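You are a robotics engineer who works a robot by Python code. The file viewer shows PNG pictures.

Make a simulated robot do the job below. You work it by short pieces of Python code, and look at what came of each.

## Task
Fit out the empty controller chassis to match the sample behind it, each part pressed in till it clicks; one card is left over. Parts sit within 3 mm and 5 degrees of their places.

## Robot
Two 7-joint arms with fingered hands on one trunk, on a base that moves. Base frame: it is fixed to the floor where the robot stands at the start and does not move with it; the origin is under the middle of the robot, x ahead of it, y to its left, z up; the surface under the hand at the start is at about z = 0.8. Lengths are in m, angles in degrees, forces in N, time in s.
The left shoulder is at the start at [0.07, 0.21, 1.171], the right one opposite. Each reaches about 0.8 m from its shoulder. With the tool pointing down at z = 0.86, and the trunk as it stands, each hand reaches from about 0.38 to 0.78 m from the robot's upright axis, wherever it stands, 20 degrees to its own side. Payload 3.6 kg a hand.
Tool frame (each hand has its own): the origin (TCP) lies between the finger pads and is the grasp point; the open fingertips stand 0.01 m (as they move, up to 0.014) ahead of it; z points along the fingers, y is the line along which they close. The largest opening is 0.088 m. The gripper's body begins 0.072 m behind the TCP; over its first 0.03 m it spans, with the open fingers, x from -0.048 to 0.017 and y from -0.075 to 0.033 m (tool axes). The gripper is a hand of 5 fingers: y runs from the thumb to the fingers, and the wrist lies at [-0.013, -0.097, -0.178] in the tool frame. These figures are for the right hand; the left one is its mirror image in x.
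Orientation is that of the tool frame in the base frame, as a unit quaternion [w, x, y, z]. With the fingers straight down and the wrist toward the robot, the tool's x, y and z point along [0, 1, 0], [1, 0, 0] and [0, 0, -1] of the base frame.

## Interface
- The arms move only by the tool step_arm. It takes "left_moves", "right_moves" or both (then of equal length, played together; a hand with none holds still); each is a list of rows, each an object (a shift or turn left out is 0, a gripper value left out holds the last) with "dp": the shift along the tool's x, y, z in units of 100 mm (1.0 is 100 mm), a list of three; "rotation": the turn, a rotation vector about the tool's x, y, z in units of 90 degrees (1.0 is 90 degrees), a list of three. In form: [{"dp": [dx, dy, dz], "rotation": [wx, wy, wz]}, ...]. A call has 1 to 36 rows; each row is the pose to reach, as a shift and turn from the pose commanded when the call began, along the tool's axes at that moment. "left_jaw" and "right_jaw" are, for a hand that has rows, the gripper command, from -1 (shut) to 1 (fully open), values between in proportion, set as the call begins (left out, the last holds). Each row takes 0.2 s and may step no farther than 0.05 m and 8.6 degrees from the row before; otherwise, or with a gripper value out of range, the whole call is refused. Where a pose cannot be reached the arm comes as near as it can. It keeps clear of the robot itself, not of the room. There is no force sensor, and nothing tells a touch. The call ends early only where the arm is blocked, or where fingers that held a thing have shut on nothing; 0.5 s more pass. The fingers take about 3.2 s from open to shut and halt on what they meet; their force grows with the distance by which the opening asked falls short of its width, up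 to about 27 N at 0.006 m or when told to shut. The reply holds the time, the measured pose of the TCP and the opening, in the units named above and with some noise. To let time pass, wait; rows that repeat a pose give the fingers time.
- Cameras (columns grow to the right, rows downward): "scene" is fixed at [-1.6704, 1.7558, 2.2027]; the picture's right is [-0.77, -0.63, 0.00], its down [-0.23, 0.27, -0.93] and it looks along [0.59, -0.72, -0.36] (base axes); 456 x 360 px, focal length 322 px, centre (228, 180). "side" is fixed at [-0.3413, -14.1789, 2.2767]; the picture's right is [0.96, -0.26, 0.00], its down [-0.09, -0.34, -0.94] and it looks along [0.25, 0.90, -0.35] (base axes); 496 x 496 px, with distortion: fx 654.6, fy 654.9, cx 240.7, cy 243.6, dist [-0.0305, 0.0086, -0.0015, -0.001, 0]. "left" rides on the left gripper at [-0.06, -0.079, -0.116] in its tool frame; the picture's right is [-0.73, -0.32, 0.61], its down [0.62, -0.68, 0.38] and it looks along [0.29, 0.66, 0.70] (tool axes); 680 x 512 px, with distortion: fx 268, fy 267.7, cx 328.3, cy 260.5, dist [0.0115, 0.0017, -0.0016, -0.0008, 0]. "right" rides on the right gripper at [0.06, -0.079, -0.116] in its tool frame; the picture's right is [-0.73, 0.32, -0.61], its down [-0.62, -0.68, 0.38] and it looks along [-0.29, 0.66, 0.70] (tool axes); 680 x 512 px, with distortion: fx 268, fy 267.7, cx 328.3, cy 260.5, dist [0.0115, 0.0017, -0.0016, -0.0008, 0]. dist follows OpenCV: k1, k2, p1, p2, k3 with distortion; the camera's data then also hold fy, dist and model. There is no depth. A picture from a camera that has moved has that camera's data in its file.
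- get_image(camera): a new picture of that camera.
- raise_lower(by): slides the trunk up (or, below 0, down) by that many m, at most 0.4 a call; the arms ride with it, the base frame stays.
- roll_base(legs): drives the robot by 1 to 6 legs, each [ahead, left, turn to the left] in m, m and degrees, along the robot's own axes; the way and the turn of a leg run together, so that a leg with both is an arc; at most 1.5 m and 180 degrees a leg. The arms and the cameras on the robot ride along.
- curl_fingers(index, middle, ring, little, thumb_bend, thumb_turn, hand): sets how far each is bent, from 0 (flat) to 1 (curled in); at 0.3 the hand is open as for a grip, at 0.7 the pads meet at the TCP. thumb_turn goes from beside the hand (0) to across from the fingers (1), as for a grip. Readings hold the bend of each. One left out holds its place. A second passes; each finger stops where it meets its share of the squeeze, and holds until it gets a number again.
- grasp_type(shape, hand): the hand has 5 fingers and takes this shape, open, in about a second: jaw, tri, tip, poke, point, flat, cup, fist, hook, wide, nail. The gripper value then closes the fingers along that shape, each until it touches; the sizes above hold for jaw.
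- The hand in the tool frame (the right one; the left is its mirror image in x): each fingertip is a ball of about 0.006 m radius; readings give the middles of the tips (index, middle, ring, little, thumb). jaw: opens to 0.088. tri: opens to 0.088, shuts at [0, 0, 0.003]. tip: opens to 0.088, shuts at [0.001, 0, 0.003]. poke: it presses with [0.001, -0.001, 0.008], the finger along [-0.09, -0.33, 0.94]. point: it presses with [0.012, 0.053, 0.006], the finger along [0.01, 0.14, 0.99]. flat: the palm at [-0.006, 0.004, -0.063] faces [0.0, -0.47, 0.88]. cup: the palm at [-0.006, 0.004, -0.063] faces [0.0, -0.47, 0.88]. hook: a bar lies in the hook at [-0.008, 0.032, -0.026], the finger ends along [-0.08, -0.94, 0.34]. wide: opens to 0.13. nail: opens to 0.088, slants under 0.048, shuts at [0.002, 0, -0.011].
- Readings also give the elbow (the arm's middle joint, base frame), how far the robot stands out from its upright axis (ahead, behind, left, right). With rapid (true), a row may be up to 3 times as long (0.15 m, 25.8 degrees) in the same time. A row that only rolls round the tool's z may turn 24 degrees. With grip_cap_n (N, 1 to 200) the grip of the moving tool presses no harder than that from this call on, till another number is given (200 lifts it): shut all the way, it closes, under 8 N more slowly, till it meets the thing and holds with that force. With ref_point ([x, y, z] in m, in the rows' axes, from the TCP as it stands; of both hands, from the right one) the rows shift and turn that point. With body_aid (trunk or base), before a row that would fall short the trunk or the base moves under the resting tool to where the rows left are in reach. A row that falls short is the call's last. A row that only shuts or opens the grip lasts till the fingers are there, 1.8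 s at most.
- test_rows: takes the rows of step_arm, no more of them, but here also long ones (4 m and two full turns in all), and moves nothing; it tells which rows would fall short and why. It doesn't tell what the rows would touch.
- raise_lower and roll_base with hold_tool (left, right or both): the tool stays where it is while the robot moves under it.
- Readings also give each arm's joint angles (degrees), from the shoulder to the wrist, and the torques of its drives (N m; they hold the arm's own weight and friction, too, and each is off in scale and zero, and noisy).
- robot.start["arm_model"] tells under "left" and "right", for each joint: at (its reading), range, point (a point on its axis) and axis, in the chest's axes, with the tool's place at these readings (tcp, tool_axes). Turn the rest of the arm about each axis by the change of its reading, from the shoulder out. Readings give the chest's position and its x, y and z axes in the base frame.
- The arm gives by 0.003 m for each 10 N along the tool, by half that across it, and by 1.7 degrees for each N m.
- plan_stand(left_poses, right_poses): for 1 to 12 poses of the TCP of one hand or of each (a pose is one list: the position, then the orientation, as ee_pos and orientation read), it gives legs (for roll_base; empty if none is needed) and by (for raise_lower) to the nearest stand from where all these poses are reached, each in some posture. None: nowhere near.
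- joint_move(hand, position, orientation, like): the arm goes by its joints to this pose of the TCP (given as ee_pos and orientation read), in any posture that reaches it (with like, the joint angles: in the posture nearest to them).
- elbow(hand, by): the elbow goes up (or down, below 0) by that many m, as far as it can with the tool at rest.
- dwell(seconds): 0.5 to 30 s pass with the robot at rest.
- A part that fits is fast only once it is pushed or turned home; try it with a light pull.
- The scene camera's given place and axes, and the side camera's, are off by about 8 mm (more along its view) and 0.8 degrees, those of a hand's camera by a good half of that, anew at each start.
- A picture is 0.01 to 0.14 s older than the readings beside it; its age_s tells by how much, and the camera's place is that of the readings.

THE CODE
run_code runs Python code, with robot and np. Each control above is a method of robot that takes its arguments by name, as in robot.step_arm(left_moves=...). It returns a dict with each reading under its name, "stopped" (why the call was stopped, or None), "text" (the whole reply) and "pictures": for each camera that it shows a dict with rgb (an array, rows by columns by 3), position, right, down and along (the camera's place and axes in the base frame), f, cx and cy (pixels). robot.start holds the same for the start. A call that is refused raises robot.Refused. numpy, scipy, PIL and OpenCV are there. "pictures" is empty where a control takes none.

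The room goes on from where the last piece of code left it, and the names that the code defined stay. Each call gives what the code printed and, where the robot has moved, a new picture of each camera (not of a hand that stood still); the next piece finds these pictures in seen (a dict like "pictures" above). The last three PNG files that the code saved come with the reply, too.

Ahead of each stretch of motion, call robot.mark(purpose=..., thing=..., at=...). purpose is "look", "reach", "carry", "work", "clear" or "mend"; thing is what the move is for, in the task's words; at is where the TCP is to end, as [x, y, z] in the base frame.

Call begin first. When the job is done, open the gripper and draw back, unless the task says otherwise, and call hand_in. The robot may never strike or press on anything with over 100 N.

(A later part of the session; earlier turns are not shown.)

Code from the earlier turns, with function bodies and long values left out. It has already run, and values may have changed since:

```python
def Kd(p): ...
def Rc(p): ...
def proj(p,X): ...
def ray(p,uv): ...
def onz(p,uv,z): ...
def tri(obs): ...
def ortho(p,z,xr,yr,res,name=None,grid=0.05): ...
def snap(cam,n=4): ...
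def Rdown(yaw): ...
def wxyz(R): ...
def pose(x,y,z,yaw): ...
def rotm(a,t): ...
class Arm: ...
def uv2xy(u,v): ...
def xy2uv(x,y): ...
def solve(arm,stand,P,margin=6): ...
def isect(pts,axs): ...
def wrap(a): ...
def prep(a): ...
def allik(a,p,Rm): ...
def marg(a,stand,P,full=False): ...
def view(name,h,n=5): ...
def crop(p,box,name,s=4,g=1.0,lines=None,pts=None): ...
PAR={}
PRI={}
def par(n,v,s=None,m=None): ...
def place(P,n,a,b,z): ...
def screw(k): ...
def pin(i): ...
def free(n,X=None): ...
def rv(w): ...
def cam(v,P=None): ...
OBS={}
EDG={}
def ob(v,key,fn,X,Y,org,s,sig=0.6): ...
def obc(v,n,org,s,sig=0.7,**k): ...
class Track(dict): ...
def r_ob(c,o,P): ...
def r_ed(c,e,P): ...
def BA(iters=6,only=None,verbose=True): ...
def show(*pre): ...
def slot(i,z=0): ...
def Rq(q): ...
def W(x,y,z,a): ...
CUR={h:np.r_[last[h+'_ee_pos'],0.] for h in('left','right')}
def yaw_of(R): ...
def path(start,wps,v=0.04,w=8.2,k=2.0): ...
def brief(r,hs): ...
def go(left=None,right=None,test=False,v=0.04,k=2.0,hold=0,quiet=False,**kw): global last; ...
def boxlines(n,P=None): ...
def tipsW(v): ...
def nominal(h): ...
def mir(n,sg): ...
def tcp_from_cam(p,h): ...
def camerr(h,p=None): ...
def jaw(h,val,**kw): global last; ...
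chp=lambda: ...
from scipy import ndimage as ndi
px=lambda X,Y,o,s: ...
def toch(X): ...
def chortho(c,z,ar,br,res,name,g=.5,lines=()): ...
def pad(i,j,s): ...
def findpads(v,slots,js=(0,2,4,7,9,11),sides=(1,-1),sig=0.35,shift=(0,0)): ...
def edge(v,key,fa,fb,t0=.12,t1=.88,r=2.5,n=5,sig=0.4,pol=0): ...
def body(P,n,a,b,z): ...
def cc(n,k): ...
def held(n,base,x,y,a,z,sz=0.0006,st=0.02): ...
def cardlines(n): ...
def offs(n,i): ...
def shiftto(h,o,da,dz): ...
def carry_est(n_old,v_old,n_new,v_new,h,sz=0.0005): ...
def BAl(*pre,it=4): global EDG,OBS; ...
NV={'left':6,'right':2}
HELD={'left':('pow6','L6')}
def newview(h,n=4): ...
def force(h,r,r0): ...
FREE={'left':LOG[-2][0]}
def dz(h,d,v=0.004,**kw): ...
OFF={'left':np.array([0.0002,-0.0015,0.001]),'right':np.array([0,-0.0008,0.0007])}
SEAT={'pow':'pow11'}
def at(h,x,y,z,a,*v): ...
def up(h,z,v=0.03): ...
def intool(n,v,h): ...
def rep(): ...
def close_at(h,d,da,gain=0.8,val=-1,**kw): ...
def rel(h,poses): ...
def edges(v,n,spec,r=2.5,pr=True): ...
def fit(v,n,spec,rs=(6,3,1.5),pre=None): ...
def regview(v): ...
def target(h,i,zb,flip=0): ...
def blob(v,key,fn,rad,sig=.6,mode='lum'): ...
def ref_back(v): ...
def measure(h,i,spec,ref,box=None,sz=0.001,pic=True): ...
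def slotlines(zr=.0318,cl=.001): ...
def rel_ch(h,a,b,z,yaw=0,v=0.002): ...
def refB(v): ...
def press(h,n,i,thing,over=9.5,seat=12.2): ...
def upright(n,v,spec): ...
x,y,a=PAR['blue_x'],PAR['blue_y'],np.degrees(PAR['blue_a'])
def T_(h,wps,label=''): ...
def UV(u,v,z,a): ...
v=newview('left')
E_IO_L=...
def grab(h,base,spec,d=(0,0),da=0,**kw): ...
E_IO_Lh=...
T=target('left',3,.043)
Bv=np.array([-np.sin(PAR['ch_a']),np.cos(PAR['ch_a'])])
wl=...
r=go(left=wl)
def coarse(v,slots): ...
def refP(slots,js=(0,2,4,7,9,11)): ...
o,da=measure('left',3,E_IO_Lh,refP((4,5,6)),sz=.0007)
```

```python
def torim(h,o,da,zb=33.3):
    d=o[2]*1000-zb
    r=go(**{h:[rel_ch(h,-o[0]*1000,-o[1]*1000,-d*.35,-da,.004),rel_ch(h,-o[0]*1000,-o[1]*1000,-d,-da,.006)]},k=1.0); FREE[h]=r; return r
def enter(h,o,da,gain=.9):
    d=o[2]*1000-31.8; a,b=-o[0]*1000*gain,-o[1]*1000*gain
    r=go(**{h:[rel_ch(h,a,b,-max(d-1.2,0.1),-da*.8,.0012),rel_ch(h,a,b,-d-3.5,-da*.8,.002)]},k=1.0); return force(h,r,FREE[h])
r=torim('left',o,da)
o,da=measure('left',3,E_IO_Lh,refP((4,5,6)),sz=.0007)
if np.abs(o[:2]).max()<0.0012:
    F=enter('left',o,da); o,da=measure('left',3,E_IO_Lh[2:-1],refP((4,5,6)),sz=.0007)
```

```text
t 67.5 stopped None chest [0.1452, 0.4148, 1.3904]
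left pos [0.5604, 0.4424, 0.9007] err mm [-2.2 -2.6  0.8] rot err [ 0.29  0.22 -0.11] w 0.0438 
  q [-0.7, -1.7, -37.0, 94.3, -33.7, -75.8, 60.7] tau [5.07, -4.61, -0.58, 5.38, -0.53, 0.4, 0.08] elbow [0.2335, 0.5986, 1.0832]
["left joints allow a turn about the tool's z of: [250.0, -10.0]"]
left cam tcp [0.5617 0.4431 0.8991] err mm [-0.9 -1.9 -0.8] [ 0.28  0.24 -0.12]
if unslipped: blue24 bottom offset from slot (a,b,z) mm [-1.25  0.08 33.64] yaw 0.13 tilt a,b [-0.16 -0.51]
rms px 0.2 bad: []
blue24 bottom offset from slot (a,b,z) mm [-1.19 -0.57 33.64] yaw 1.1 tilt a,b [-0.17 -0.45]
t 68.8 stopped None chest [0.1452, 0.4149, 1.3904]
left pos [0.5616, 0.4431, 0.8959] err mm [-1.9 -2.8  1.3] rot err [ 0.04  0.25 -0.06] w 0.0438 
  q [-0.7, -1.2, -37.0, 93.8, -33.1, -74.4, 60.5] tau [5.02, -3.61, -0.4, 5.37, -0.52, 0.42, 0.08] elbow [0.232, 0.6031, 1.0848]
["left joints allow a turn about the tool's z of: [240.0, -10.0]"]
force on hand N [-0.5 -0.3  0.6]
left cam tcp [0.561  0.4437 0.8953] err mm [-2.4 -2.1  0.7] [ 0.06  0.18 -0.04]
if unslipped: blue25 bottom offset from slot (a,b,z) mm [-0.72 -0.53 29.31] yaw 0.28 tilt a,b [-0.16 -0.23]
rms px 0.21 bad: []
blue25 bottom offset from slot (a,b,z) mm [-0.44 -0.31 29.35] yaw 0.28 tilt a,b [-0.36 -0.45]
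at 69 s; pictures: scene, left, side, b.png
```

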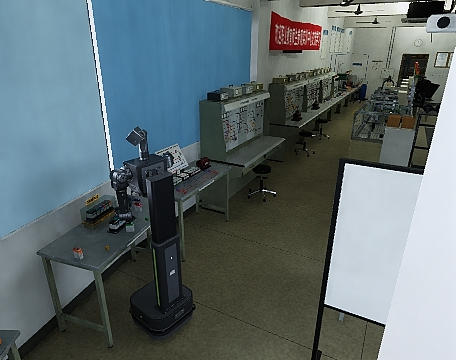

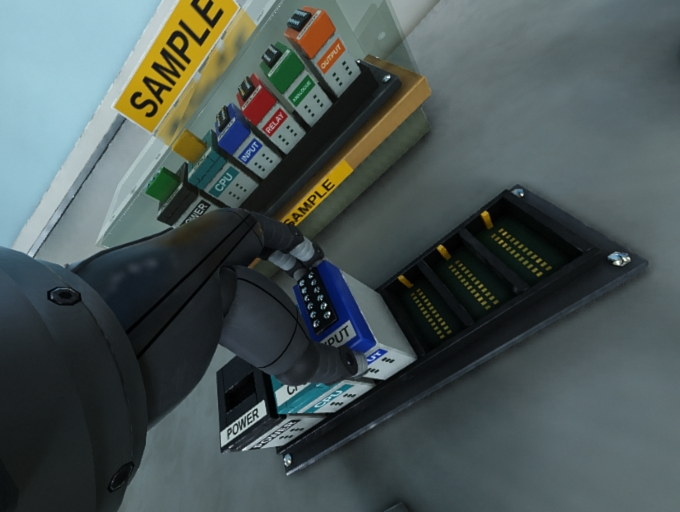

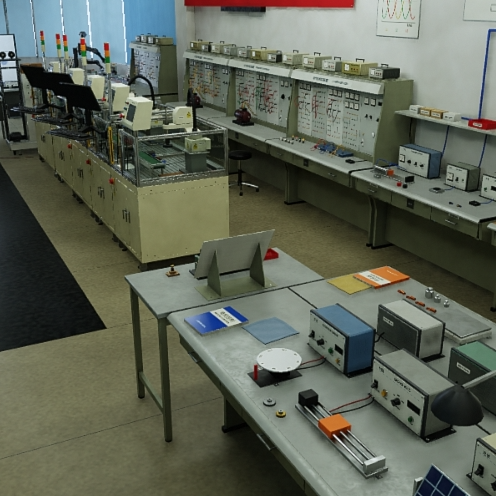

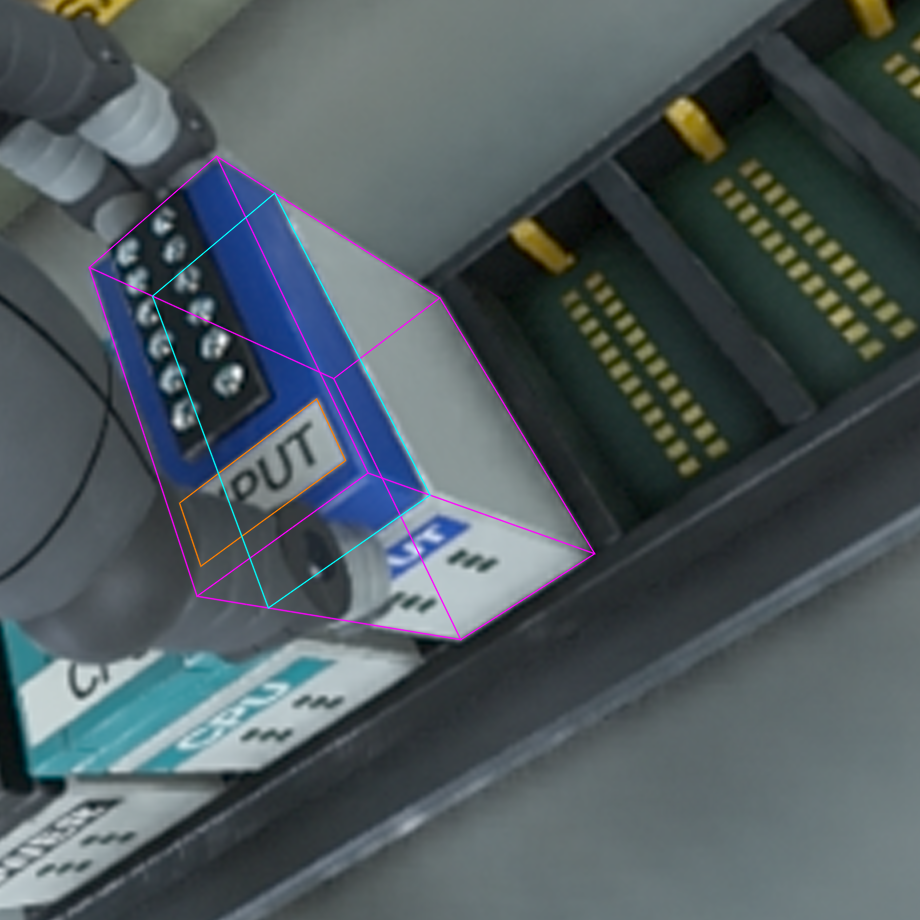

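```python
E_IO_Lin=[('BRc-BRb',.28,.5),'FRc-BRc',('FRc-FLc',.1,.3),('BRl-BLl',.1,.6),('FRl-FLl',.1,.45),('FRl-BRl',.2,.8)]
r=press('left',HELD['left'][0],3,'INPUT card')
o,da=measure('left',3,E_IO_Lin,refP((4,5,6)),sz=.003,pic=False); upright(*HELD['left'],E_IO_Lin); o,da=offs(HELD['left'][0],3)
if o[2]<0.0135 and not r['stopped']:
    r=dz('left',0.0115,v=0.004)
    o,da=measure('left',3,E_IO_Lin,refP((4,5,6)),sz=.003); upright(*HELD['left'],E_IO_Lin); o,da=offs(HELD['left'][0],3)
```

```text
t 70.6 stopped None chest [0.1413, 0.415, 1.3905]
left pos [0.563, 0.4439, 0.8775] err mm [-0.9 -2.8  9.6] rot err [-0.16 -0.03  0.1 ] w 0.0437 
  q [-0.2, -1.5, -36.5, 89.2, -33.5, -70.7, 62.6] tau [-0.9, 0.06, 0.26, -2.07, 0.76, -0.68, -0.2] elbow [0.2378, 0.6007, 1.0844]
["left joints allow a turn about the tool's z of: [210.0, -10.0]"]
force on hand N [-1.9 -1.1 21.5]
left cam tcp [0.5631 0.4439 0.8776] err mm [-0.8 -2.8  9.7] [-0.22 -0.06 -0.03]
if unslipped: blue26 bottom offset from slot (a,b,z) mm [ 1.05 -0.8  11.02] yaw 0.34 tilt a,b [-0.48 -0.12]
rms px 0.19 bad: []
blue26 bottom offset from slot (a,b,z) mm [ 0.21  0.55 12.33] yaw -0.83 tilt a,b [-0.05 -0.57]
rms px 0.19 bad: []
rms px 0.19 bad: []
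blue26 bottom offset from slot (a,b,z) mm [ 0.07  0.03 12.22] yaw -0.49 tilt a,b [ 0.03 -0.06]
t 71.9 stopped None chest [0.1447, 0.4138, 1.3885]
left pos [0.5623, 0.4443, 0.8783] err mm [-1.6 -2.4 -1.1] rot err [ 0.07  0.09 -0.06] w 0.0436 
  q [-0.7, -1.4, -36.6, 90.4, -33.5, -71.4, 62.1] tau [5.37, -2.93, 0.45, 5.01, -0.81, -0.1, -0.08] elbow [0.2315, 0.6022, 1.0814]
["left joints allow a turn about the tool's z of: [240.0, -10.0]"]
  tips [[-0.0073, 0.0324, 0.002], [0.0068, 0.0321, 0.0023], [-0.0002, -0.0327, 0.002]]
force on hand N [ 0.5 -2.9 -0. ]
left cam tcp [0.5632 0.4443 0.879 ] err mm [-0.7 -2.4 -0.4] [-0.08  0.18 -0.02]
if unslipped: blue27 bottom offset from slot (a,b,z) mm [-0.39  0.81 13.98] yaw -0.49 tilt a,b [ 0.22 -0.28]
rms px 0.19 bad: []
blue27 bottom offset from slot (a,b,z) mm [-0.09  0.22 12.96] yaw -0.45 tilt a,b [-0.2 -0.4]
rms px 0.19 bad: []
rms px 0.19 bad: []
blue27 bottom offset from slot (a,b,z) mm [-0.25 -0.11 12.67] yaw -0.27 tilt a,b [-0.01 -0.03]
at 72 s; pictures: scene, left, side, b.png
```

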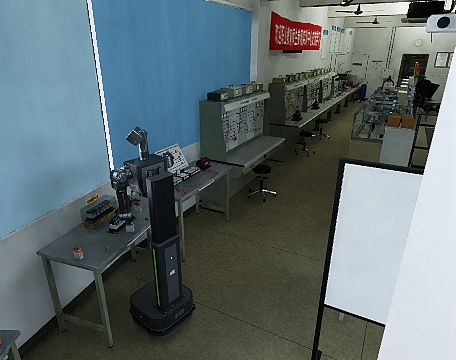

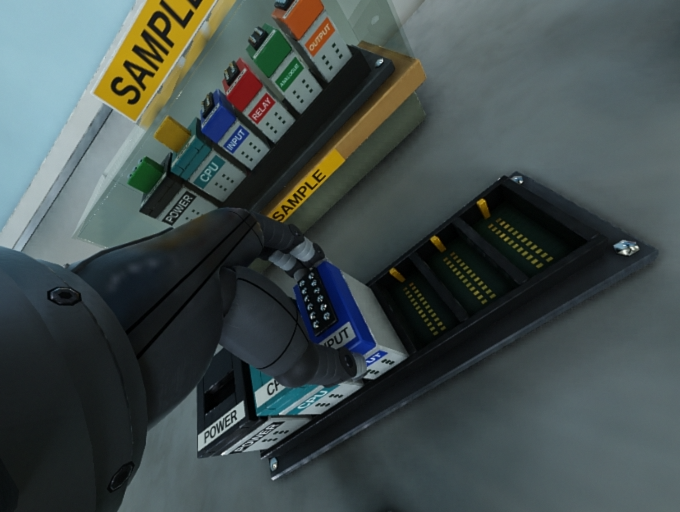

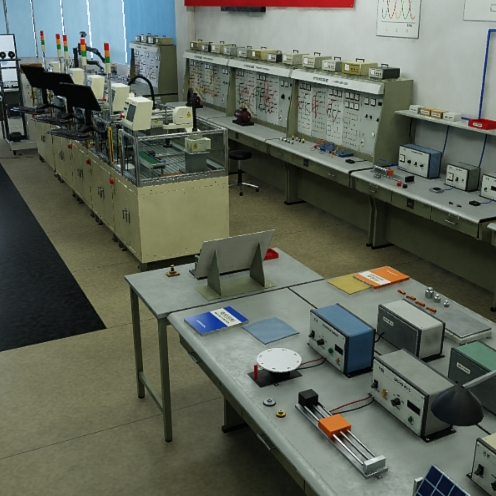

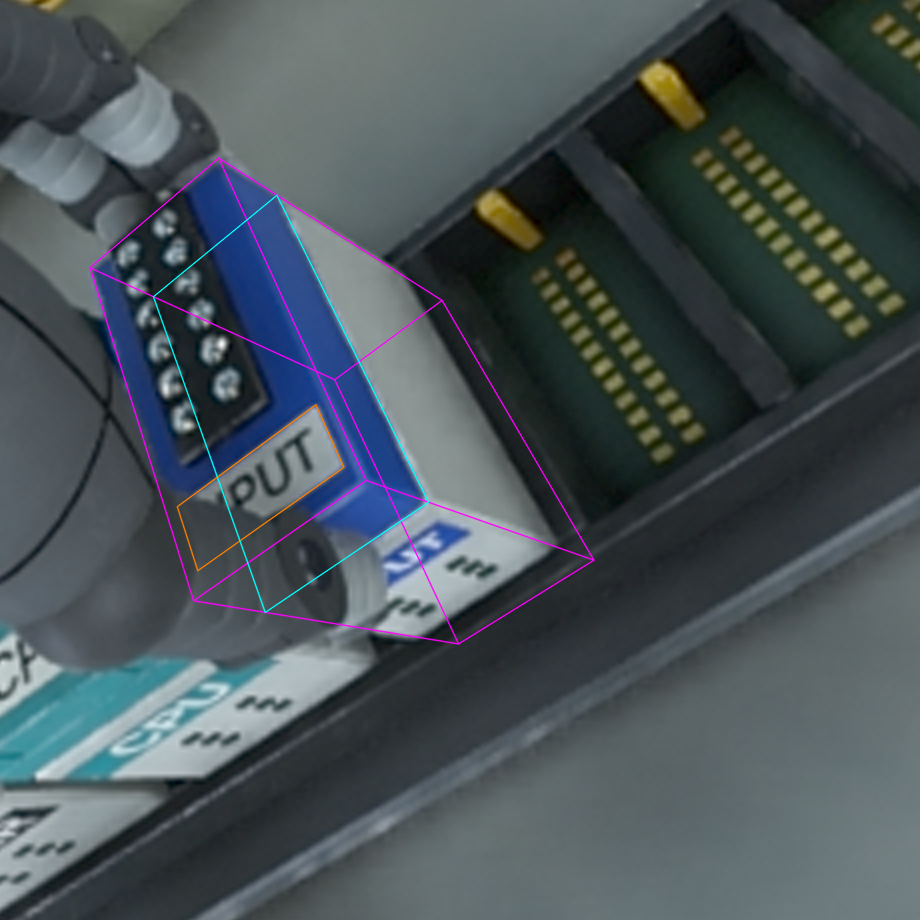

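```python
r=dz('left',0.0025,v=0.0025)
o,da=measure('left',3,E_IO_Lin,refP((4,5,6)),sz=.003,pic=False); upright(*HELD['left'],E_IO_Lin); o,da=offs(HELD['left'][0],3)
ox,oy,oa=PAR['orange_x'],PAR['orange_y'],np.degrees(PAR['orange_a'])
rx,ry,ra=PAR['red_x'],PAR['red_y'],np.degrees(PAR['red_a'])
wl=[(*CUR['left'][:2],.92,18,.03),(.50,.62,.95,-25),at('left',ox,oy,.93,oa-90)]
wr=[at('right',rx,ry,.92,ra,.01),at('right',rx,ry,.8665,ra,.01)]
go(left=wl,right=wr,test=True)
```

```text
t 72.6 stopped None chest [0.1462, 0.4135, 1.3906]
left pos [0.5622, 0.4443, 0.8787] err mm [-1.7 -2.4 -3.2] rot err [ 0.04  0.25 -0.06] w 0.0438 
  q [-0.7, -1.4, -36.6, 90.6, -33.6, -71.6, 62.0] tau [6.06, -2.81, 0.34, 6.96, -1.16, 0.01, -0.06] elbow [0.2315, 0.6022, 1.0814]
["left joints allow a turn about the tool's z of: [240.0, -10.0]"]
  tips [[-0.0073, 0.0324, 0.002], [0.0068, 0.0321, 0.0023], [-0.0002, -0.0327, 0.002]]
force on hand N [ 1.9 -3.5 -5.8]
left cam tcp [0.5632 0.4443 0.8794] err mm [-0.7 -2.4 -2.5] [-0.05  0.25 -0.01]
if unslipped: blue28 bottom offset from slot (a,b,z) mm [-3.200e-01  1.000e-02  1.299e+01] yaw -0.28 tilt a,b [ 0.05 -0.09]
rms px 0.2 bad: []
blue28 bottom offset from slot (a,b,z) mm [ 0.06  0.41 12.74] yaw -0.63 tilt a,b [-0.19 -0.51]
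rms px 0.21 bad: []
rms px 0.21 bad: []
blue28 bottom offset from slot (a,b,z) mm [-0.14 -0.03 12.5 ] yaw -0.34 tilt a,b [-0.01 -0.04]
17 every row is in reach
left fingertips at the last pose, as now bent (base frame): [[0.398, 0.883, 0.928], [0.413, 0.887, 0.928], [0.419, 0.925, 0.986], [0.429, 0.927, 0.99], [0.393, 0.948, 0.929]]
right fingertips at the last pose, as now bent (base frame): [[0.721, 0.214, 0.865], [0.726, 0.201, 0.864], [0.677, 0.17, 0.913], [0.679, 0.162, 0.919], [0.629, 0.177, 0.866]]
at 73 s; pictures: scene, side
```

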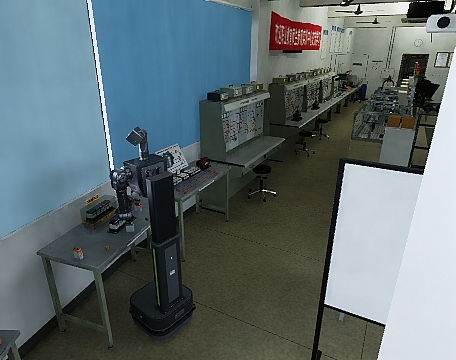

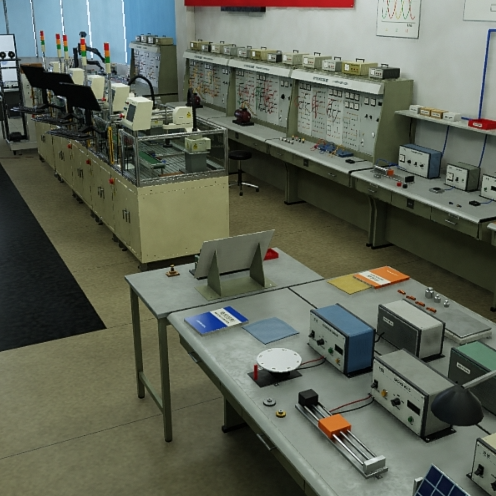

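```python
SEAT['blue']='blue28'
robot.mark(purpose='clear',thing='INPUT card',at=[0.563,0.445,0.92])
r=jaw('left',0.7)
robot.mark(purpose='reach',thing='RELAY card (right hand), OUTPUT card (left hand)',at=[rx,ry,0.8665])
r=go(left=wl,right=wr,left_jaw=0.35)
vl=newview('left'); v=newview('right')
E_IO_R=['FLb-FRb','FLb-BLb',('BLc-BLb',.28,.88),'FLc-BLc',('FLc-FRc',.08,.5),('BLl-BRl',.1,.7),('FLl-FRl',.1,.6),('FLl-BLl',.2,.8)]
fit(v,'red',E_IO_R,rs=(5,2,1.5)); d,da=intool('red',v,'right')
crop(cam(v),(150,220,380,450),'b.png',4,.7,cardlines('red'))
crop(cam(vl),(270,220,500,450),'a.png',4,.7,cardlines('orange'))
```

```text
t 74.3 stopped None chest [0.1444, 0.415, 1.3911]
left pos [0.5626, 0.4448, 0.8823] err mm [-1.3 -1.9  0.4] rot err [ 0.07  0.09 -0.06] w 0.0737 
  q [-0.7, -1.4, -36.6, 91.0, -33.5, -71.9, 61.8] tau [5.09, -3.75, -0.41, 5.17, -0.39, 0.25, 0.03] elbow [0.2322, 0.6001, 1.084]
["left joints allow a turn about the tool's z of: [240.0, -10.0]"]
  tips [[-0.0072, 0.0436, 0.0025], [0.0067, 0.0429, 0.003], [0.0206, -0.0051, -0.0466], [0.0307, -0.0065, -0.0525], [-0.0003, -0.0445, 0.0018]] [0.36, 0.36, 0.95, 0.97, 0.37, 0.98]
t 79.1 stopped None chest [0.143, 0.419, 1.3915]
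left pos [0.4023, 0.9194, 0.931] err mm [2.2 1.4 2. ] rot err [ 0.13 -0.1  -0.04] w 0.0588 
  q [-14.6, 83.4, -37.1, 74.2, 147.2, -54.2, -130.5] tau [2.71, 13.9, 3.27, -0.41, 0.29, -0.22, 0.07] elbow [0.2251, 0.9292, 1.3368]
right pos [0.676, 0.1933, 0.8674] err mm [-1.3  1.6  1.6] rot err [-0.21  0.3   0.  ] w 0.0865 
  q [61.9, 39.3, -114.6, 73.9, 18.7, -19.4, 78.2] tau [13.23, 1.74, 4.75, 0.39, -0.16, 0.21, -0.13] elbow [0.4249, 0.0295, 1.2592]
["left joints allow a turn about the tool's z of: [100.0, -10.0]", "right joints allow a turn about the tool's z of: [120.0, -70.0]"]
left cam tcp [0.4035 0.9181 0.9302] err mm [3.4 0.1 1.2] [ 0.06 -0.09  0.01]
right cam tcp [0.6746 0.1931 0.8691] err mm [-2.7  1.4  3.3] [-0.17  0.36  0.11]
rms px 0.99 bad: [(('R3', 'eredFLl-FRl'), [0.1, 0.1, -0.0, -0.0, -6.1])]
rms px 0.19 bad: []
rms px 0.2 bad: []
red top centre in tool mm [-1.2  0.3 -7.7] yaw -0.27
at 79 s; pictures: scene, right, left, side, b.png, a.png
```

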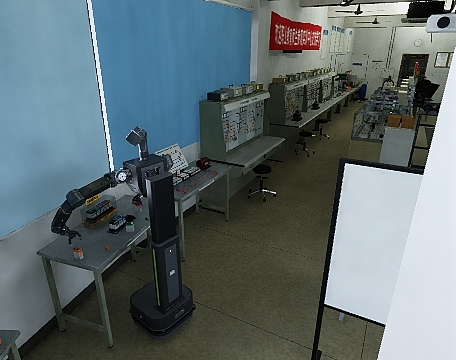

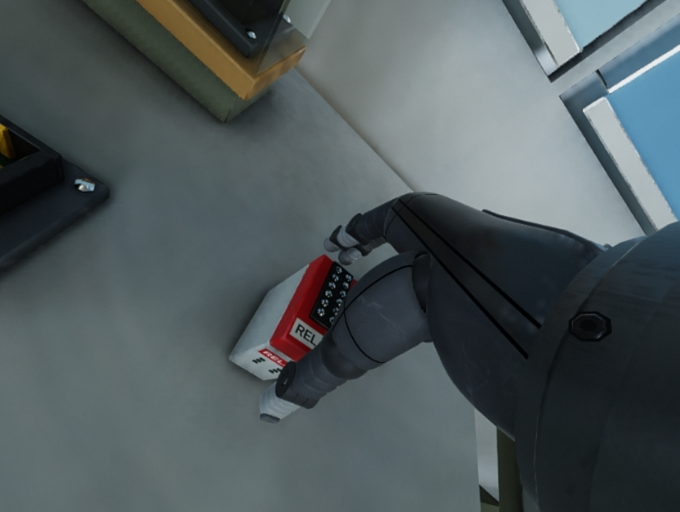

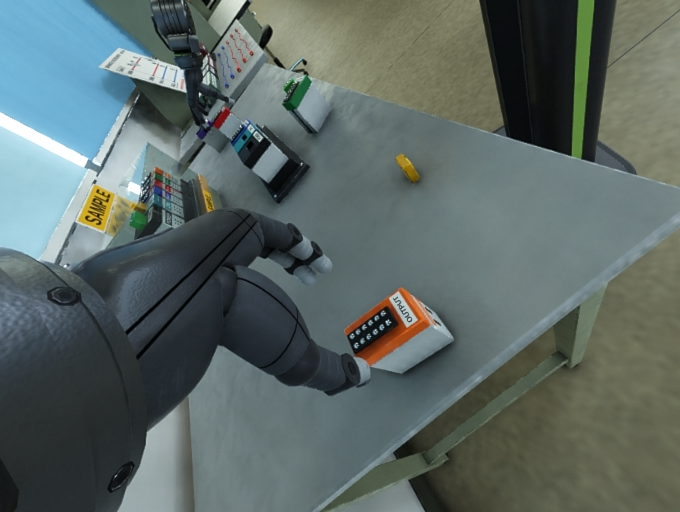

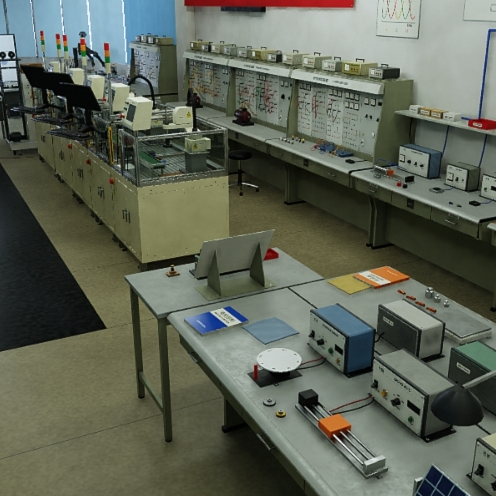

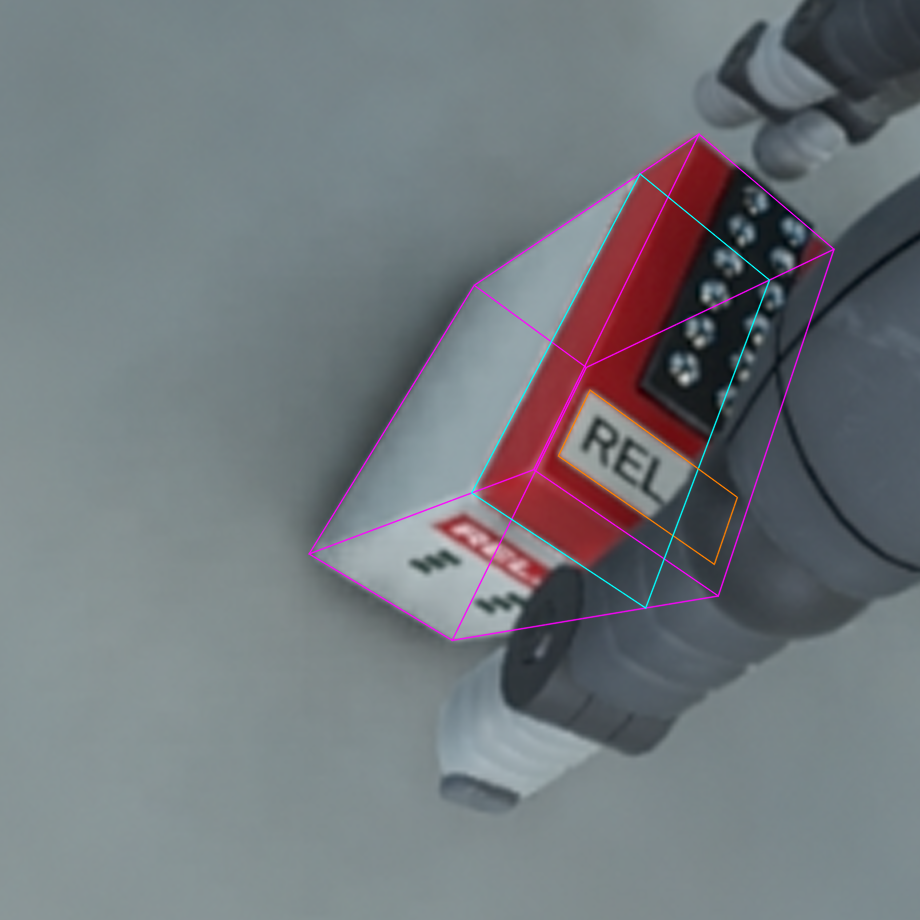

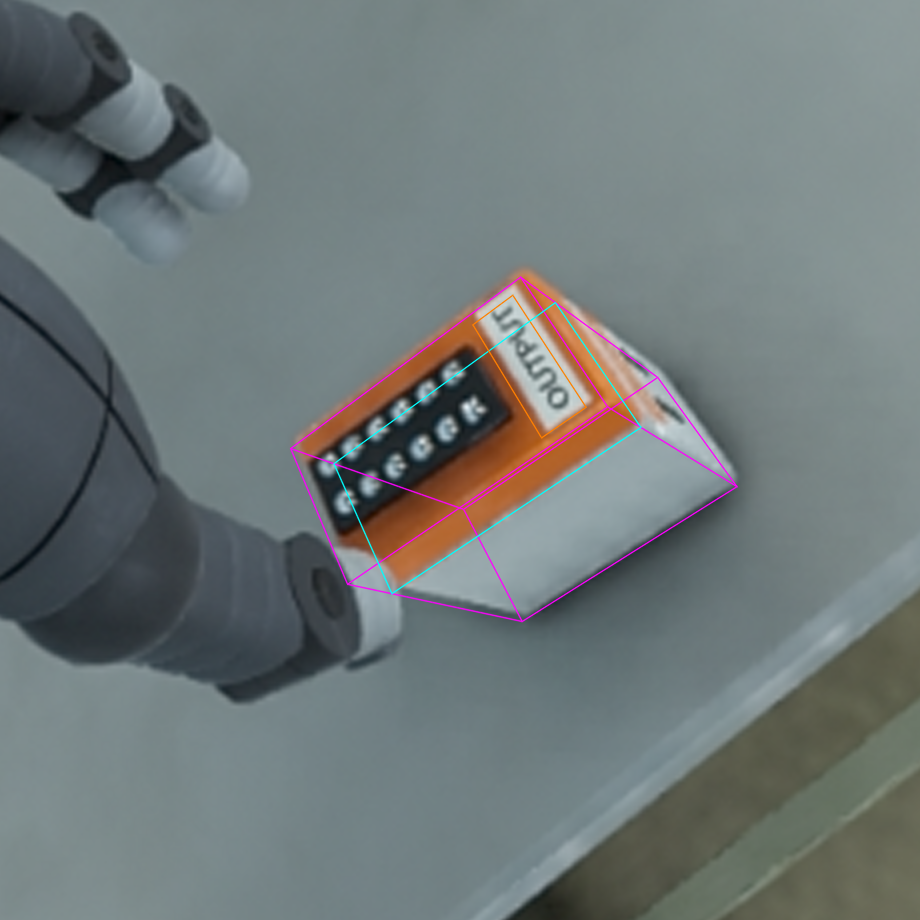

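```python
E_IO_Rh=['FLb-FRb','FLb-BLb',('BLc-BLb',.28,.88),'FLc-BLc',('FLc-FRc',.1,.3),('BLl-BRl',.1,.55),('FLl-FRl',.1,.4),('FLl-BLl',.2,.8),('FRb-FRc',.08,.3)]
r=grab('right','red',E_IO_Rh)
OFF['right']=np.array([-.001,.0005,.0015])
T=target('right',4,.044); print(T)
wr=[(*CUR['right'][:2],.895,17.5,.03),(.635,.28,.932,19),(*(T[:2]-.012*Bv),.926,T[3]),(*T,.012)]
go(right=wr,test=True)
robot.mark(purpose='carry',thing='RELAY card',at=[T[0],T[1],0.879])
r=go(right=wr); FREE['right']=r
v=newview('right'); n='red'+v[1:]; carry_est(*HELD['right'],n,v,'right',sz=.0007); HELD['right']=(n,v); offs(n,4)
crop(cam(v),(30,150,380,480),'b.png',4,.55,cardlines(n)+cardlines('blue28')+cardlines('cpu20')+cardlines('powB'),chp())
```

```text
t 81.3 stopped None chest [0.143, 0.419, 1.3915]
right pos [0.676, 0.1934, 0.8674] err mm [-1.3  1.7  1.6] rot err [-0.21  0.3   0.  ] w 0.0452 
  q [61.9, 39.3, -114.6, 73.9, 18.7, -19.4, 78.2] tau [13.46, 1.65, 4.76, 0.51, -0.16, 0.24, -0.13] elbow [0.4249, 0.0295, 1.2592]
["right joints allow a turn about the tool's z of: [120.0, -70.0]"]
  tips [[0.0069, 0.0313, 0.0039], [-0.0078, 0.0315, 0.0034], [-0.0213, -0.0062, -0.0511], [-0.0304, -0.0066, -0.0557], [0.0013, -0.0317, 0.0033]] [0.46, 0.47, 0.99, 1.0, 0.54, 0.99]
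right cam tcp [0.6747 0.1931 0.8691] err mm [-2.7  1.4  3.3] [-0.16  0.36  0.12]
rms px 0.19 bad: []
rms px 0.2 bad: []
rms px 0.2 bad: []
red4 top centre in tool mm [-1.2 -0.6 -7.8] yaw -0.35
[ 0.57601032  0.41147288  0.91068092 20.06254281]
11 every row is in reach
right fingertips at the last pose, as now bent (base frame): [[0.602, 0.429, 0.908], [0.607, 0.415, 0.909], [0.576, 0.39, 0.963], [0.578, 0.381, 0.968], [0.544, 0.402, 0.909]]
t 84.8 stopped None chest [0.1433, 0.4196, 1.3906]
right pos [0.5732, 0.4131, 0.9111] err mm [-2.8  1.6  0.4] rot err [-0.12  0.23 -0.11] w 0.0438 
  q [59.1, 22.4, -111.4, 97.3, 12.0, -57.1, 89.7] tau [12.72, -0.86, 5.69, 2.69, -0.51, 0.19, -0.12] elbow [0.4547, 0.1132, 1.2284]
["right joints allow a turn about the tool's z of: [30.0, -160.0]"]
right cam tcp [0.5738 0.4127 0.9126] err mm [-2.2  1.2  1.9] [ 0.02  0.17 -0.16]
red5 bottom offset from slot (a,b,z) mm [-0.62  1.26 43.55] yaw -0.28 tilt a,b [-0.12  0.16]
at 85 s; pictures: scene, right, side, b.png
```

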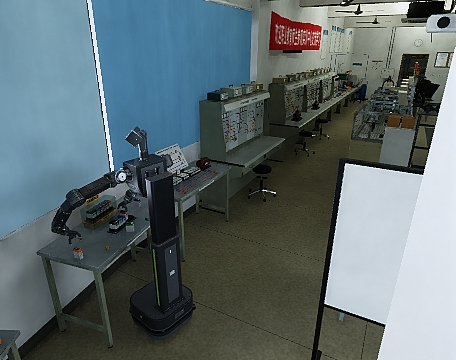

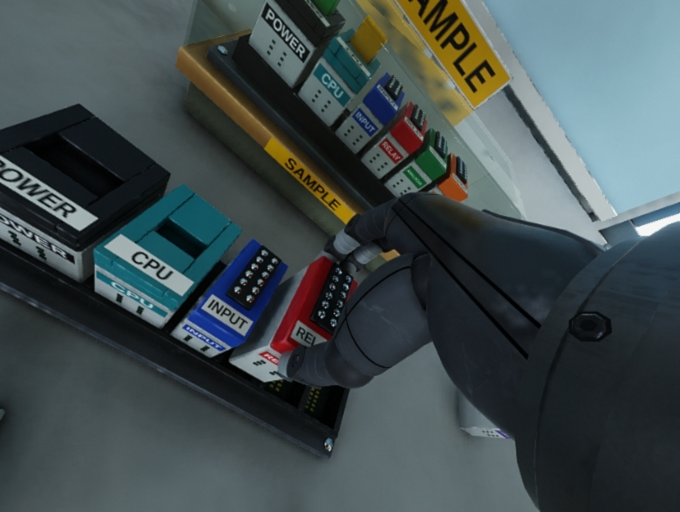

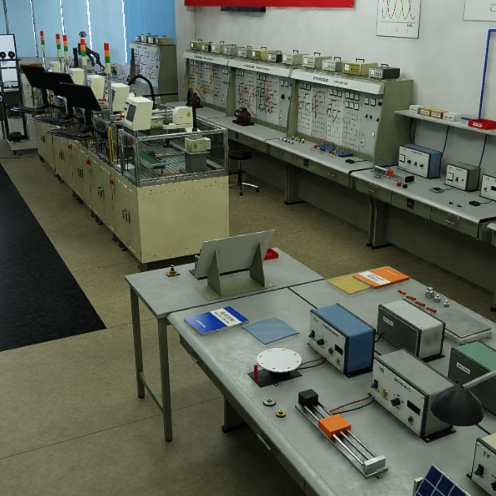

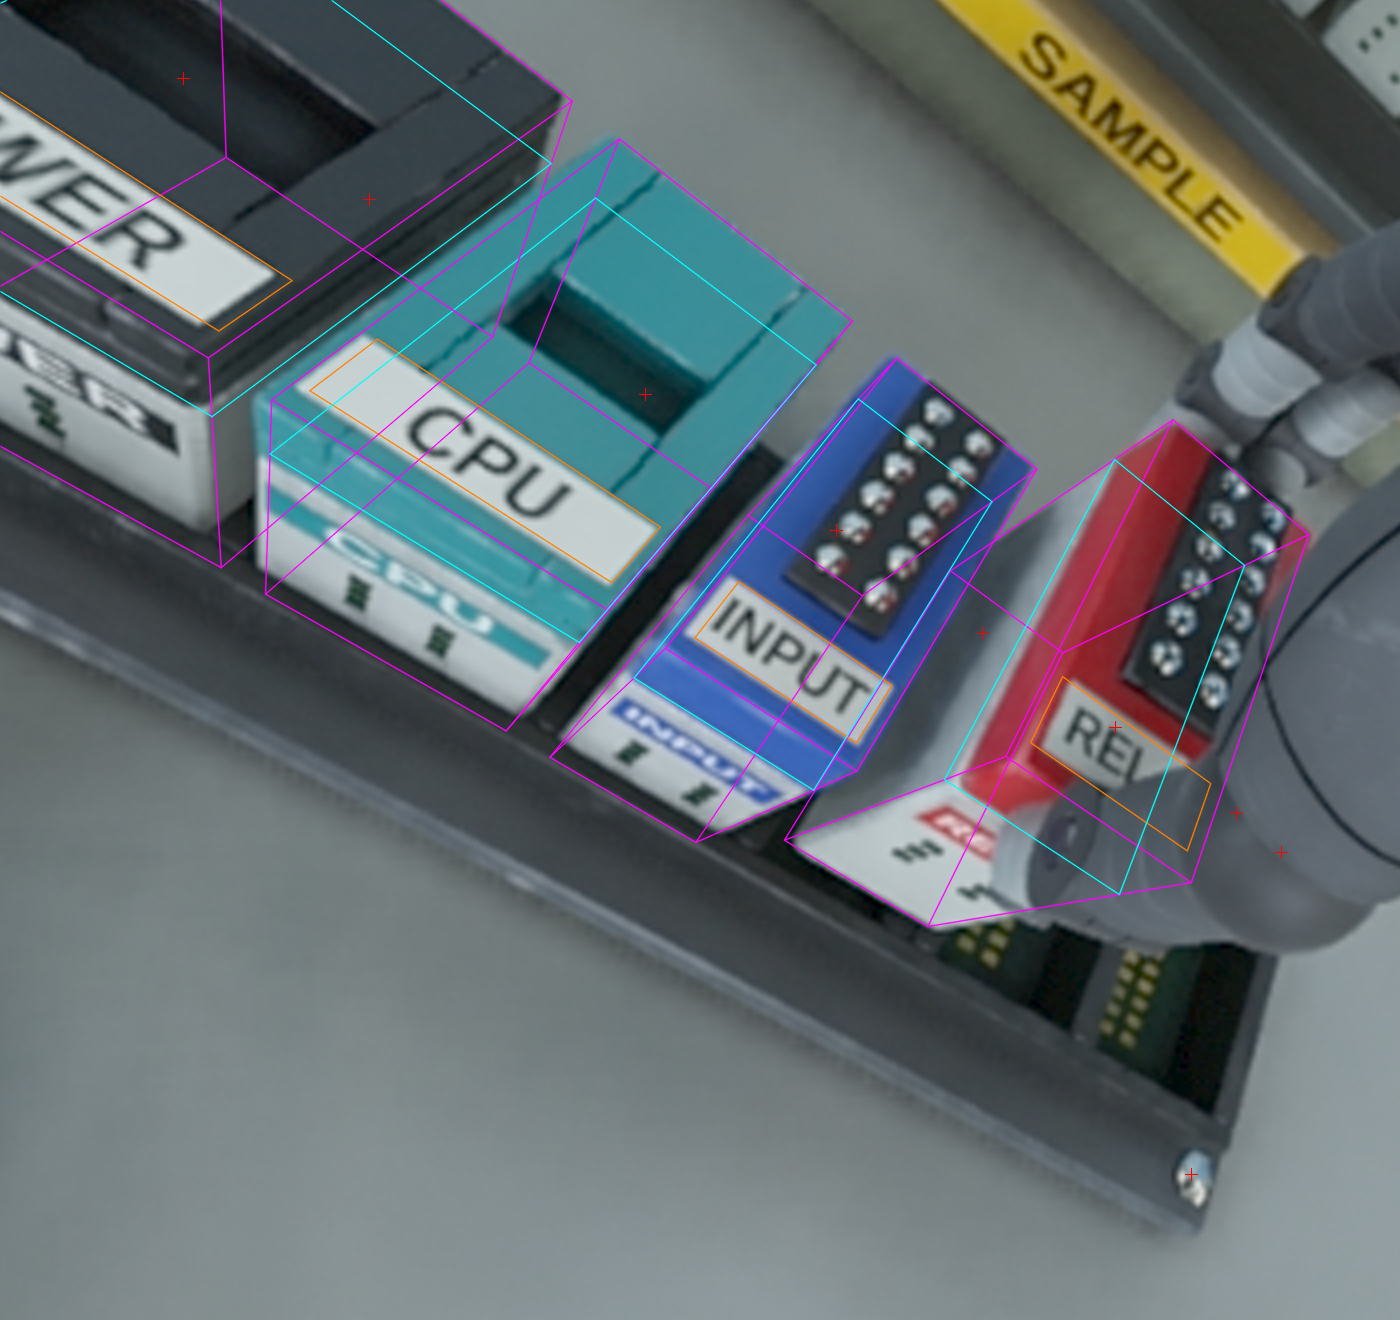

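```python
def seated(base,i,src):
    n=base+'S'; X=slot(i); held(n,base,X[0],X[1],np.degrees(PAR['ch_a']),.0123,sz=.0003,st=.002)
    PRI[n+'_x']=(X[0],.0005);PRI[n+'_y']=(X[1],.0005);PRI[n+'_a']=(PAR['ch_a'],.012)
    for k in('_x','_y','_a'): PAR[n+k]=PAR[src+k]
    for k in list(EDG):
        if k[1].startswith('e'+src):
            e=EDG.pop(k); a,b=k[1][1+len(src):].split('-'); EDG[(k[0],'e'+n+a+'-'+b)]=(cc(n,a),cc(n,b),e[2],e[3])
seated('pow',1,'powB');seated('cpu',2,'cpu20');seated('blue',3,'blue28')
E_lab=['FLl-FRl','BLl-BRl',('FLl-BLl',.2,.8),('FRl-BRl',.2,.8),'FLc-FRc']
def refR(cards,slots=(),js=(9,10,11),scr=('FR',)):
    def f(v):
        for n in cards: edges(v,n,E_lab+(['BLt-BRt'] if n in('cpuS','powS') else []),r=4,pr=False)
        for k in scr: blob(v,'s'+k,screw(k),.0035,.8)
        if slots: findpads(v,slots,js=js)
    return f
ref=refR(['cpuS','blueS','powS'],(5,6),js=(10,11))
for it in range(3): ref('R5'); BAl('R5','cpuS','blueS','powS','L20','L28','L17')
E_IO_Rn=[e for e in E_IO_Rh if e not in('FLb-BLb',('BLc-BLb',.28,.88))]+[('FLb-BLb',.03,.12)]
fit('R5','red5',E_IO_Rn,rs=(4,2,1.5)); o,da=offs('red5',4)
for n,i in(('powS',1),('cpuS',2),('blueS',3)): offs(n,i)
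show('R5')
crop(cam('R5'),(130,220,380,470),'b.png',5,.55,cardlines('red5')+cardlines('blueS')+slotlines()[12:],chp())
```

```text
R5 pads 7 [0.65 0.39] [0.15 0.11]
rms px 0.4 bad: [(('R5', 'eblueSFLl-BLl'), [-2.0, -2.1, -1.9, 4.4, -1.9])]
R5 pads 7 [ 0.07 -0.11] [0.06 0.13]
rms px 0.31 bad: []
R5 pads 7 [ 0.09 -0.09] [0.09 0.14]
rms px 0.31 bad: []
rms px 0.72 bad: [(('R5', 'eblueSFLl-BLl'), [-1.3, -1.3, -1.2, -1.2, -1.3]), (('R5', 'ered5FLb-BLb'), [1.3, 0.9, -4.9, -3.9])]
rms px 0.43 bad: []
rms px 0.43 bad: []
red5 bottom offset from slot (a,b,z) mm [-0.12  0.06 42.94] yaw 0.36 tilt a,b [-0.14  0.05]
powS bottom offset from slot (a,b,z) mm [-0.44 -0.27 12.3 ] yaw 0.73 tilt a,b [ 0.11 -0.01]
cpuS bottom offset from slot (a,b,z) mm [-0.36  0.02 12.33] yaw -0.06 tilt a,b [0.06 0.01]
blueS bottom offset from slot (a,b,z) mm [-0.29 -0.03 12.61] yaw -0.36 tilt a,b [-0.01  0.01]
R5_t0=1.2±0.2  R5_r0=0.03±0.04°  R5_t1=-0.5±0.2  R5_r1=-0.02±0.06°  R5_t2=-2.5±0.1  R5_r2=-0.17±0.04°
at 85 s; pictures: b.png
```

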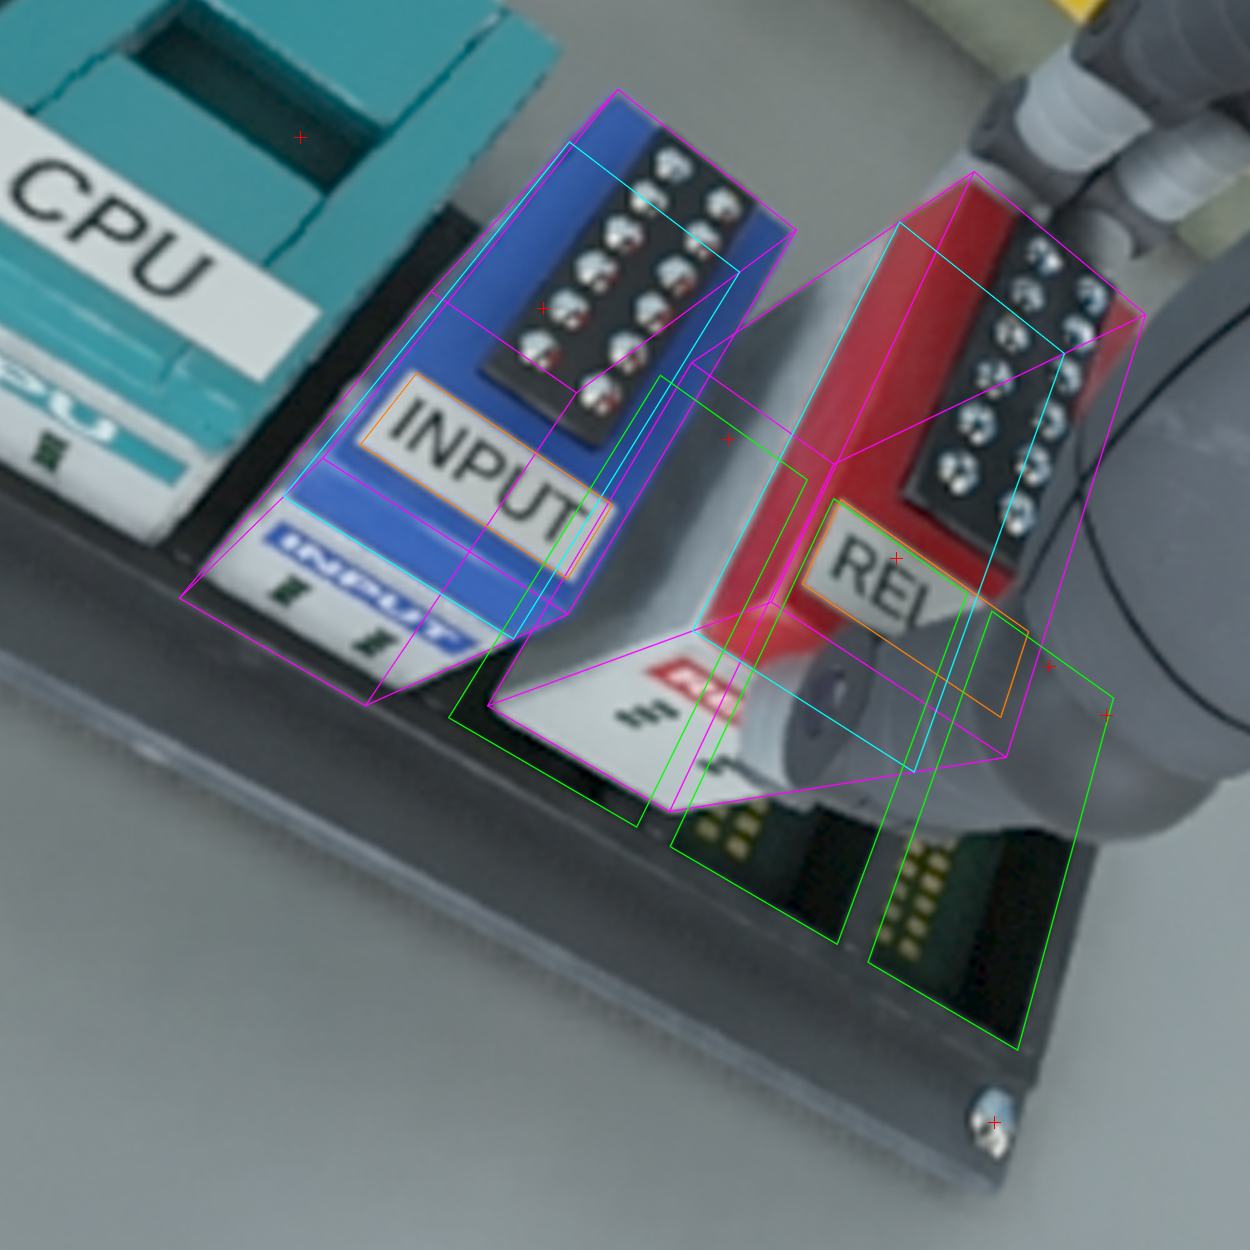

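```python
PRI['lmio']=(0.0015,0.001)
for k in list(EDG):
    if k[1]=='eblueBRc-BLc' or k[0] in('L8','L9','L10','L16','L18','L19','L26','L27'): del EDG[k]
for k in list(OBS):
    if k[0] in('L8','L9','L10','L16','L18','L19','L26','L27'): del OBS[k]
BA(3); rep()
for n,i in(('powS',1),('cpuS',2),('blueS',3),('blue25',3)): offs(n,i)
E_IO_Rn=E_IO_Rn[:-1]
o,da=offs('red5',4)
r=torim('right',o,da)
o,da=measure('right',4,E_IO_Rn,ref,sz=.0005)
if np.abs(o[:2]).max()<0.0012:
    F=enter('right',o,da); o,da=measure('right',4,E_IO_Rn[1:],ref,sz=.0007)
```

```text
code11:48: RuntimeWarning: invalid value encountered in divide
  R=Rc(c); A=R@(e[0](P)-c['position']); B=R@(e[1](P)-c['position']); l=np.cross(A,B); l/=np.hypot(l[0],l[1])
rms px nan bad: []
left_t0=nan±nan  left_r0=nan±nan°  left_t1=nan±nan  left_r1=nan±nan°  left_t2=nan±nan  left_r2=nan±nan°  right_t0=nan±nan  right_r0=nan±nan°  right_t1=nan±nan  right_r1=nan±nan°  right_t2=nan±nan  right_r2=nan±nan°
zt=nan±nan  D=nan±nan  H=nan±nan  Wio=nan±nan  Wcpu=nan±nan  Wpow=nan±nan  ch_x=nan±nan  ch_y=nan±nan  ch_a=nan±nan°  pb1=nan±nan  pb2=nan±nan  pb3=nan±nan  pb4=nan±nan  pb5=nan±nan  pb6=nan±nan  qz=nan±nan  cap=nan±nan
powS bottom offset from slot (a,b,z) mm [nan nan nan] yaw nan tilt a,b [nan nan]
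cpuS bottom offset from slot (a,b,z) mm [nan nan nan] yaw nan tilt a,b [nan nan]
blueS bottom offset from slot (a,b,z) mm [nan nan nan] yaw nan tilt a,b [nan nan]
blue25 bottom offset from slot (a,b,z) mm [nan nan nan] yaw nan tilt a,b [nan nan]
red5 bottom offset from slot (a,b,z) mm [nan nan nan] yaw nan tilt a,b [nan nan]
Traceback (most recent call last):
  File "code53", line 11, in <module>
    r=torim('right',o,da)
  File "code47", line 4, in torim
    r=go(**{h:[rel_ch(h,-o[0]*1000,-o[1]*1000,-d*.35,-da,.004),rel_ch(h,-o[0]*1000,-o[1]*1000,-d,-da,.006)]},k=1.0); FREE[h]=r; return r
  File "code14", line 25, in go
    n=int(np.ceil(max(T for f,T in fs.values())-1e-3)); n=max(n,1); args={};ends={}
ValueError: cannot convert float NaN to integer
at 85 s; pictures: none, as the robot has not moved
```

```python
bad=[k for k in EDG if k[1].startswith('epowS') and len(k[1].split('-')[0])!=8]; print(bad)
for k in bad:
    e=EDG.pop(k); a,b=k[1][5:].split('-'); a='B'+a; EDG[(k[0],'epow'+a+'-'+b)]=(cc('pow',a),cc('pow',b),e[2],e[3])
for n in PAR: PAR[n]=PRI[n][0]
d2=np.radians
PAR.update(left_t0=.0005,left_r0=d2(-.44),left_t1=-.0013,left_r1=d2(.08),left_t2=-.0091,left_r2=d2(-.04),right_t0=.0046,right_r0=d2(.27),right_t1=.0009,right_r1=d2(-.36),right_t2=0,right_r2=d2(-.64),zt=.8016,D=.0573,H=.0745,Wio=.0289,Wcpu=.0407,Wpow=.0493,ch_x=.5632,ch_y=.4426,ch_a=d2(19.83),pb1=.0981,pb2=.0451,pb3=.0024,pb4=-.0343,pb5=-.0711,pb6=-.108,qz=.0121,cap=.0158,cpu_a=d2(222.8),cpu_x=.6251,cpu_y=.7664,pow_x=.6263,pow_y=.8923,pow_a=d2(112),green_a=d2(41),red_y=.1905)
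BA(8); rep(); show('l')
BK=dict(PAR)
for n,i in(('powS',1),('cpuS',2),('blueS',3),('blue25',3)): offs(n,i)
o,da=offs('red5',4); print(E_IO_Rn)
```

```text
[('L3', 'epowSRt-BLt'), ('L3', 'epowSRl-BLl'), ('L2', 'epowSRt-BLt'), ('L2', 'epowSLt-FLt'), ('L2', 'epowSRl-BLl')]
rms px 0.22 bad: [(('L0', 'powFLb'), [1.4, -0.3]), (('L0', 'blueFRt'), [0.2, 1.4]), (('L0', 'blueBRb'), [1.8, -0.4]), (('L0', 'orangeFRt'), [-1.0, 1.6]), (('R2', 'eredBRt-FRt'), [0.3, -0.1, -0.2, -0.3, 1.4])]
left_t0=0.3±0.5  left_r0=-0.38±0.06°  left_t1=-1.6±0.4  left_r1=0.07±0.06°  left_t2=-8.8±0.6  left_r2=-0.05±0.06°  right_t0=5.0±0.6  right_r0=0.29±0.08°  right_t1=1.0±0.5  right_r1=-0.29±0.08°  right_t2=1.2±0.7  right_r2=-0.77±0.07°
zt=801.6±0.9  D=57.1±0.1  H=74.9±0.2  Wio=28.9±0.1  Wcpu=41.0±0.1  Wpow=49.1±0.1  ch_x=563.2±0.3  ch_y=442.8±0.3  ch_a=19.86±0.07°  pb1=98.1±0.2  pb2=44.9±0.2  pb3=2.2±0.2  pb4=-34.5±0.2  pb5=-71.2±0.2  pb6=-108.0±0.3  qz=12.2±0.3  cap=16.0±0.1
left_t0=0.3±0.5  left_r0=-0.38±0.06°  left_t1=-1.6±0.4  left_r1=0.07±0.06°  left_t2=-8.8±0.6  left_r2=-0.05±0.06°  la0=-25.5±0.1  la1=-16.3±0.0  lm=1.5±0.0  lmio=1.4±0.1
powS bottom offset from slot (a,b,z) mm [-0.15 -0.16 12.42] yaw 0.71 tilt a,b [ 0.03 -0.05]
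cpuS bottom offset from slot (a,b,z) mm [-0.26  0.21 12.36] yaw -0.08 tilt a,b [0.06 0.  ]
blueS bottom offset from slot (a,b,z) mm [-0.19 -0.05 12.36] yaw -0.73 tilt a,b [-0.01  0.02]
blue25 bottom offset from slot (a,b,z) mm [-0.62 -0.52 29.03] yaw -0.03 tilt a,b [-0.23 -0.16]
red5 bottom offset from slot (a,b,z) mm [-0.26  0.5  43.17] yaw 0.85 tilt a,b [-0.08 -0.36]
['FLb-FRb', 'FLc-BLc', ('FLc-FRc', 0.1, 0.3), ('BLl-BRl', 0.1, 0.55), ('FLl-FRl', 0.1, 0.4), ('FLl-BLl', 0.2, 0.8), ('FRb-FRc', 0.08, 0.3)]
at 85 s; pictures: none, as the robot has not moved
```

```python
r=torim('right',o,da*.7)
o,da=measure('right',4,E_IO_Rn,ref,sz=.0005)
if np.abs(o[:2]).max()<0.0012:
    F=enter('right',o,da); o,da=measure('right',4,E_IO_Rn[1:],ref,sz=.0007)
```

```text
t 85.9 stopped None chest [0.1433, 0.4196, 1.3906]
right pos [0.5741, 0.411, 0.9019] err mm [-2.3 -0.1  1.1] rot err [-0.03  0.16 -0.09] w 0.0438 
  q [58.1, 22.1, -111.3, 95.7, 11.2, -56.4, 90.1] tau [12.07, -1.57, 5.52, 2.25, -0.56, 0.16, -0.08] elbow [0.4536, 0.1114, 1.2243]
["right joints allow a turn about the tool's z of: [30.0, -160.0]"]
right cam tcp [0.5741 0.4101 0.9031] err mm [-2.3 -1.   2.2] [-0.11  0.18 -0.06]
if unslipped: red6 bottom offset from slot (a,b,z) mm [-0.32 -1.72 34.74] yaw 0.31 tilt a,b [-0.01 -0.29]
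rms px 0.2 bad: []
red6 bottom offset from slot (a,b,z) mm [-0.28 -1.76 34.65] yaw 0.25 tilt a,b [-0.03 -0.32]
at 86 s; pictures: scene, right, side, b.png
```

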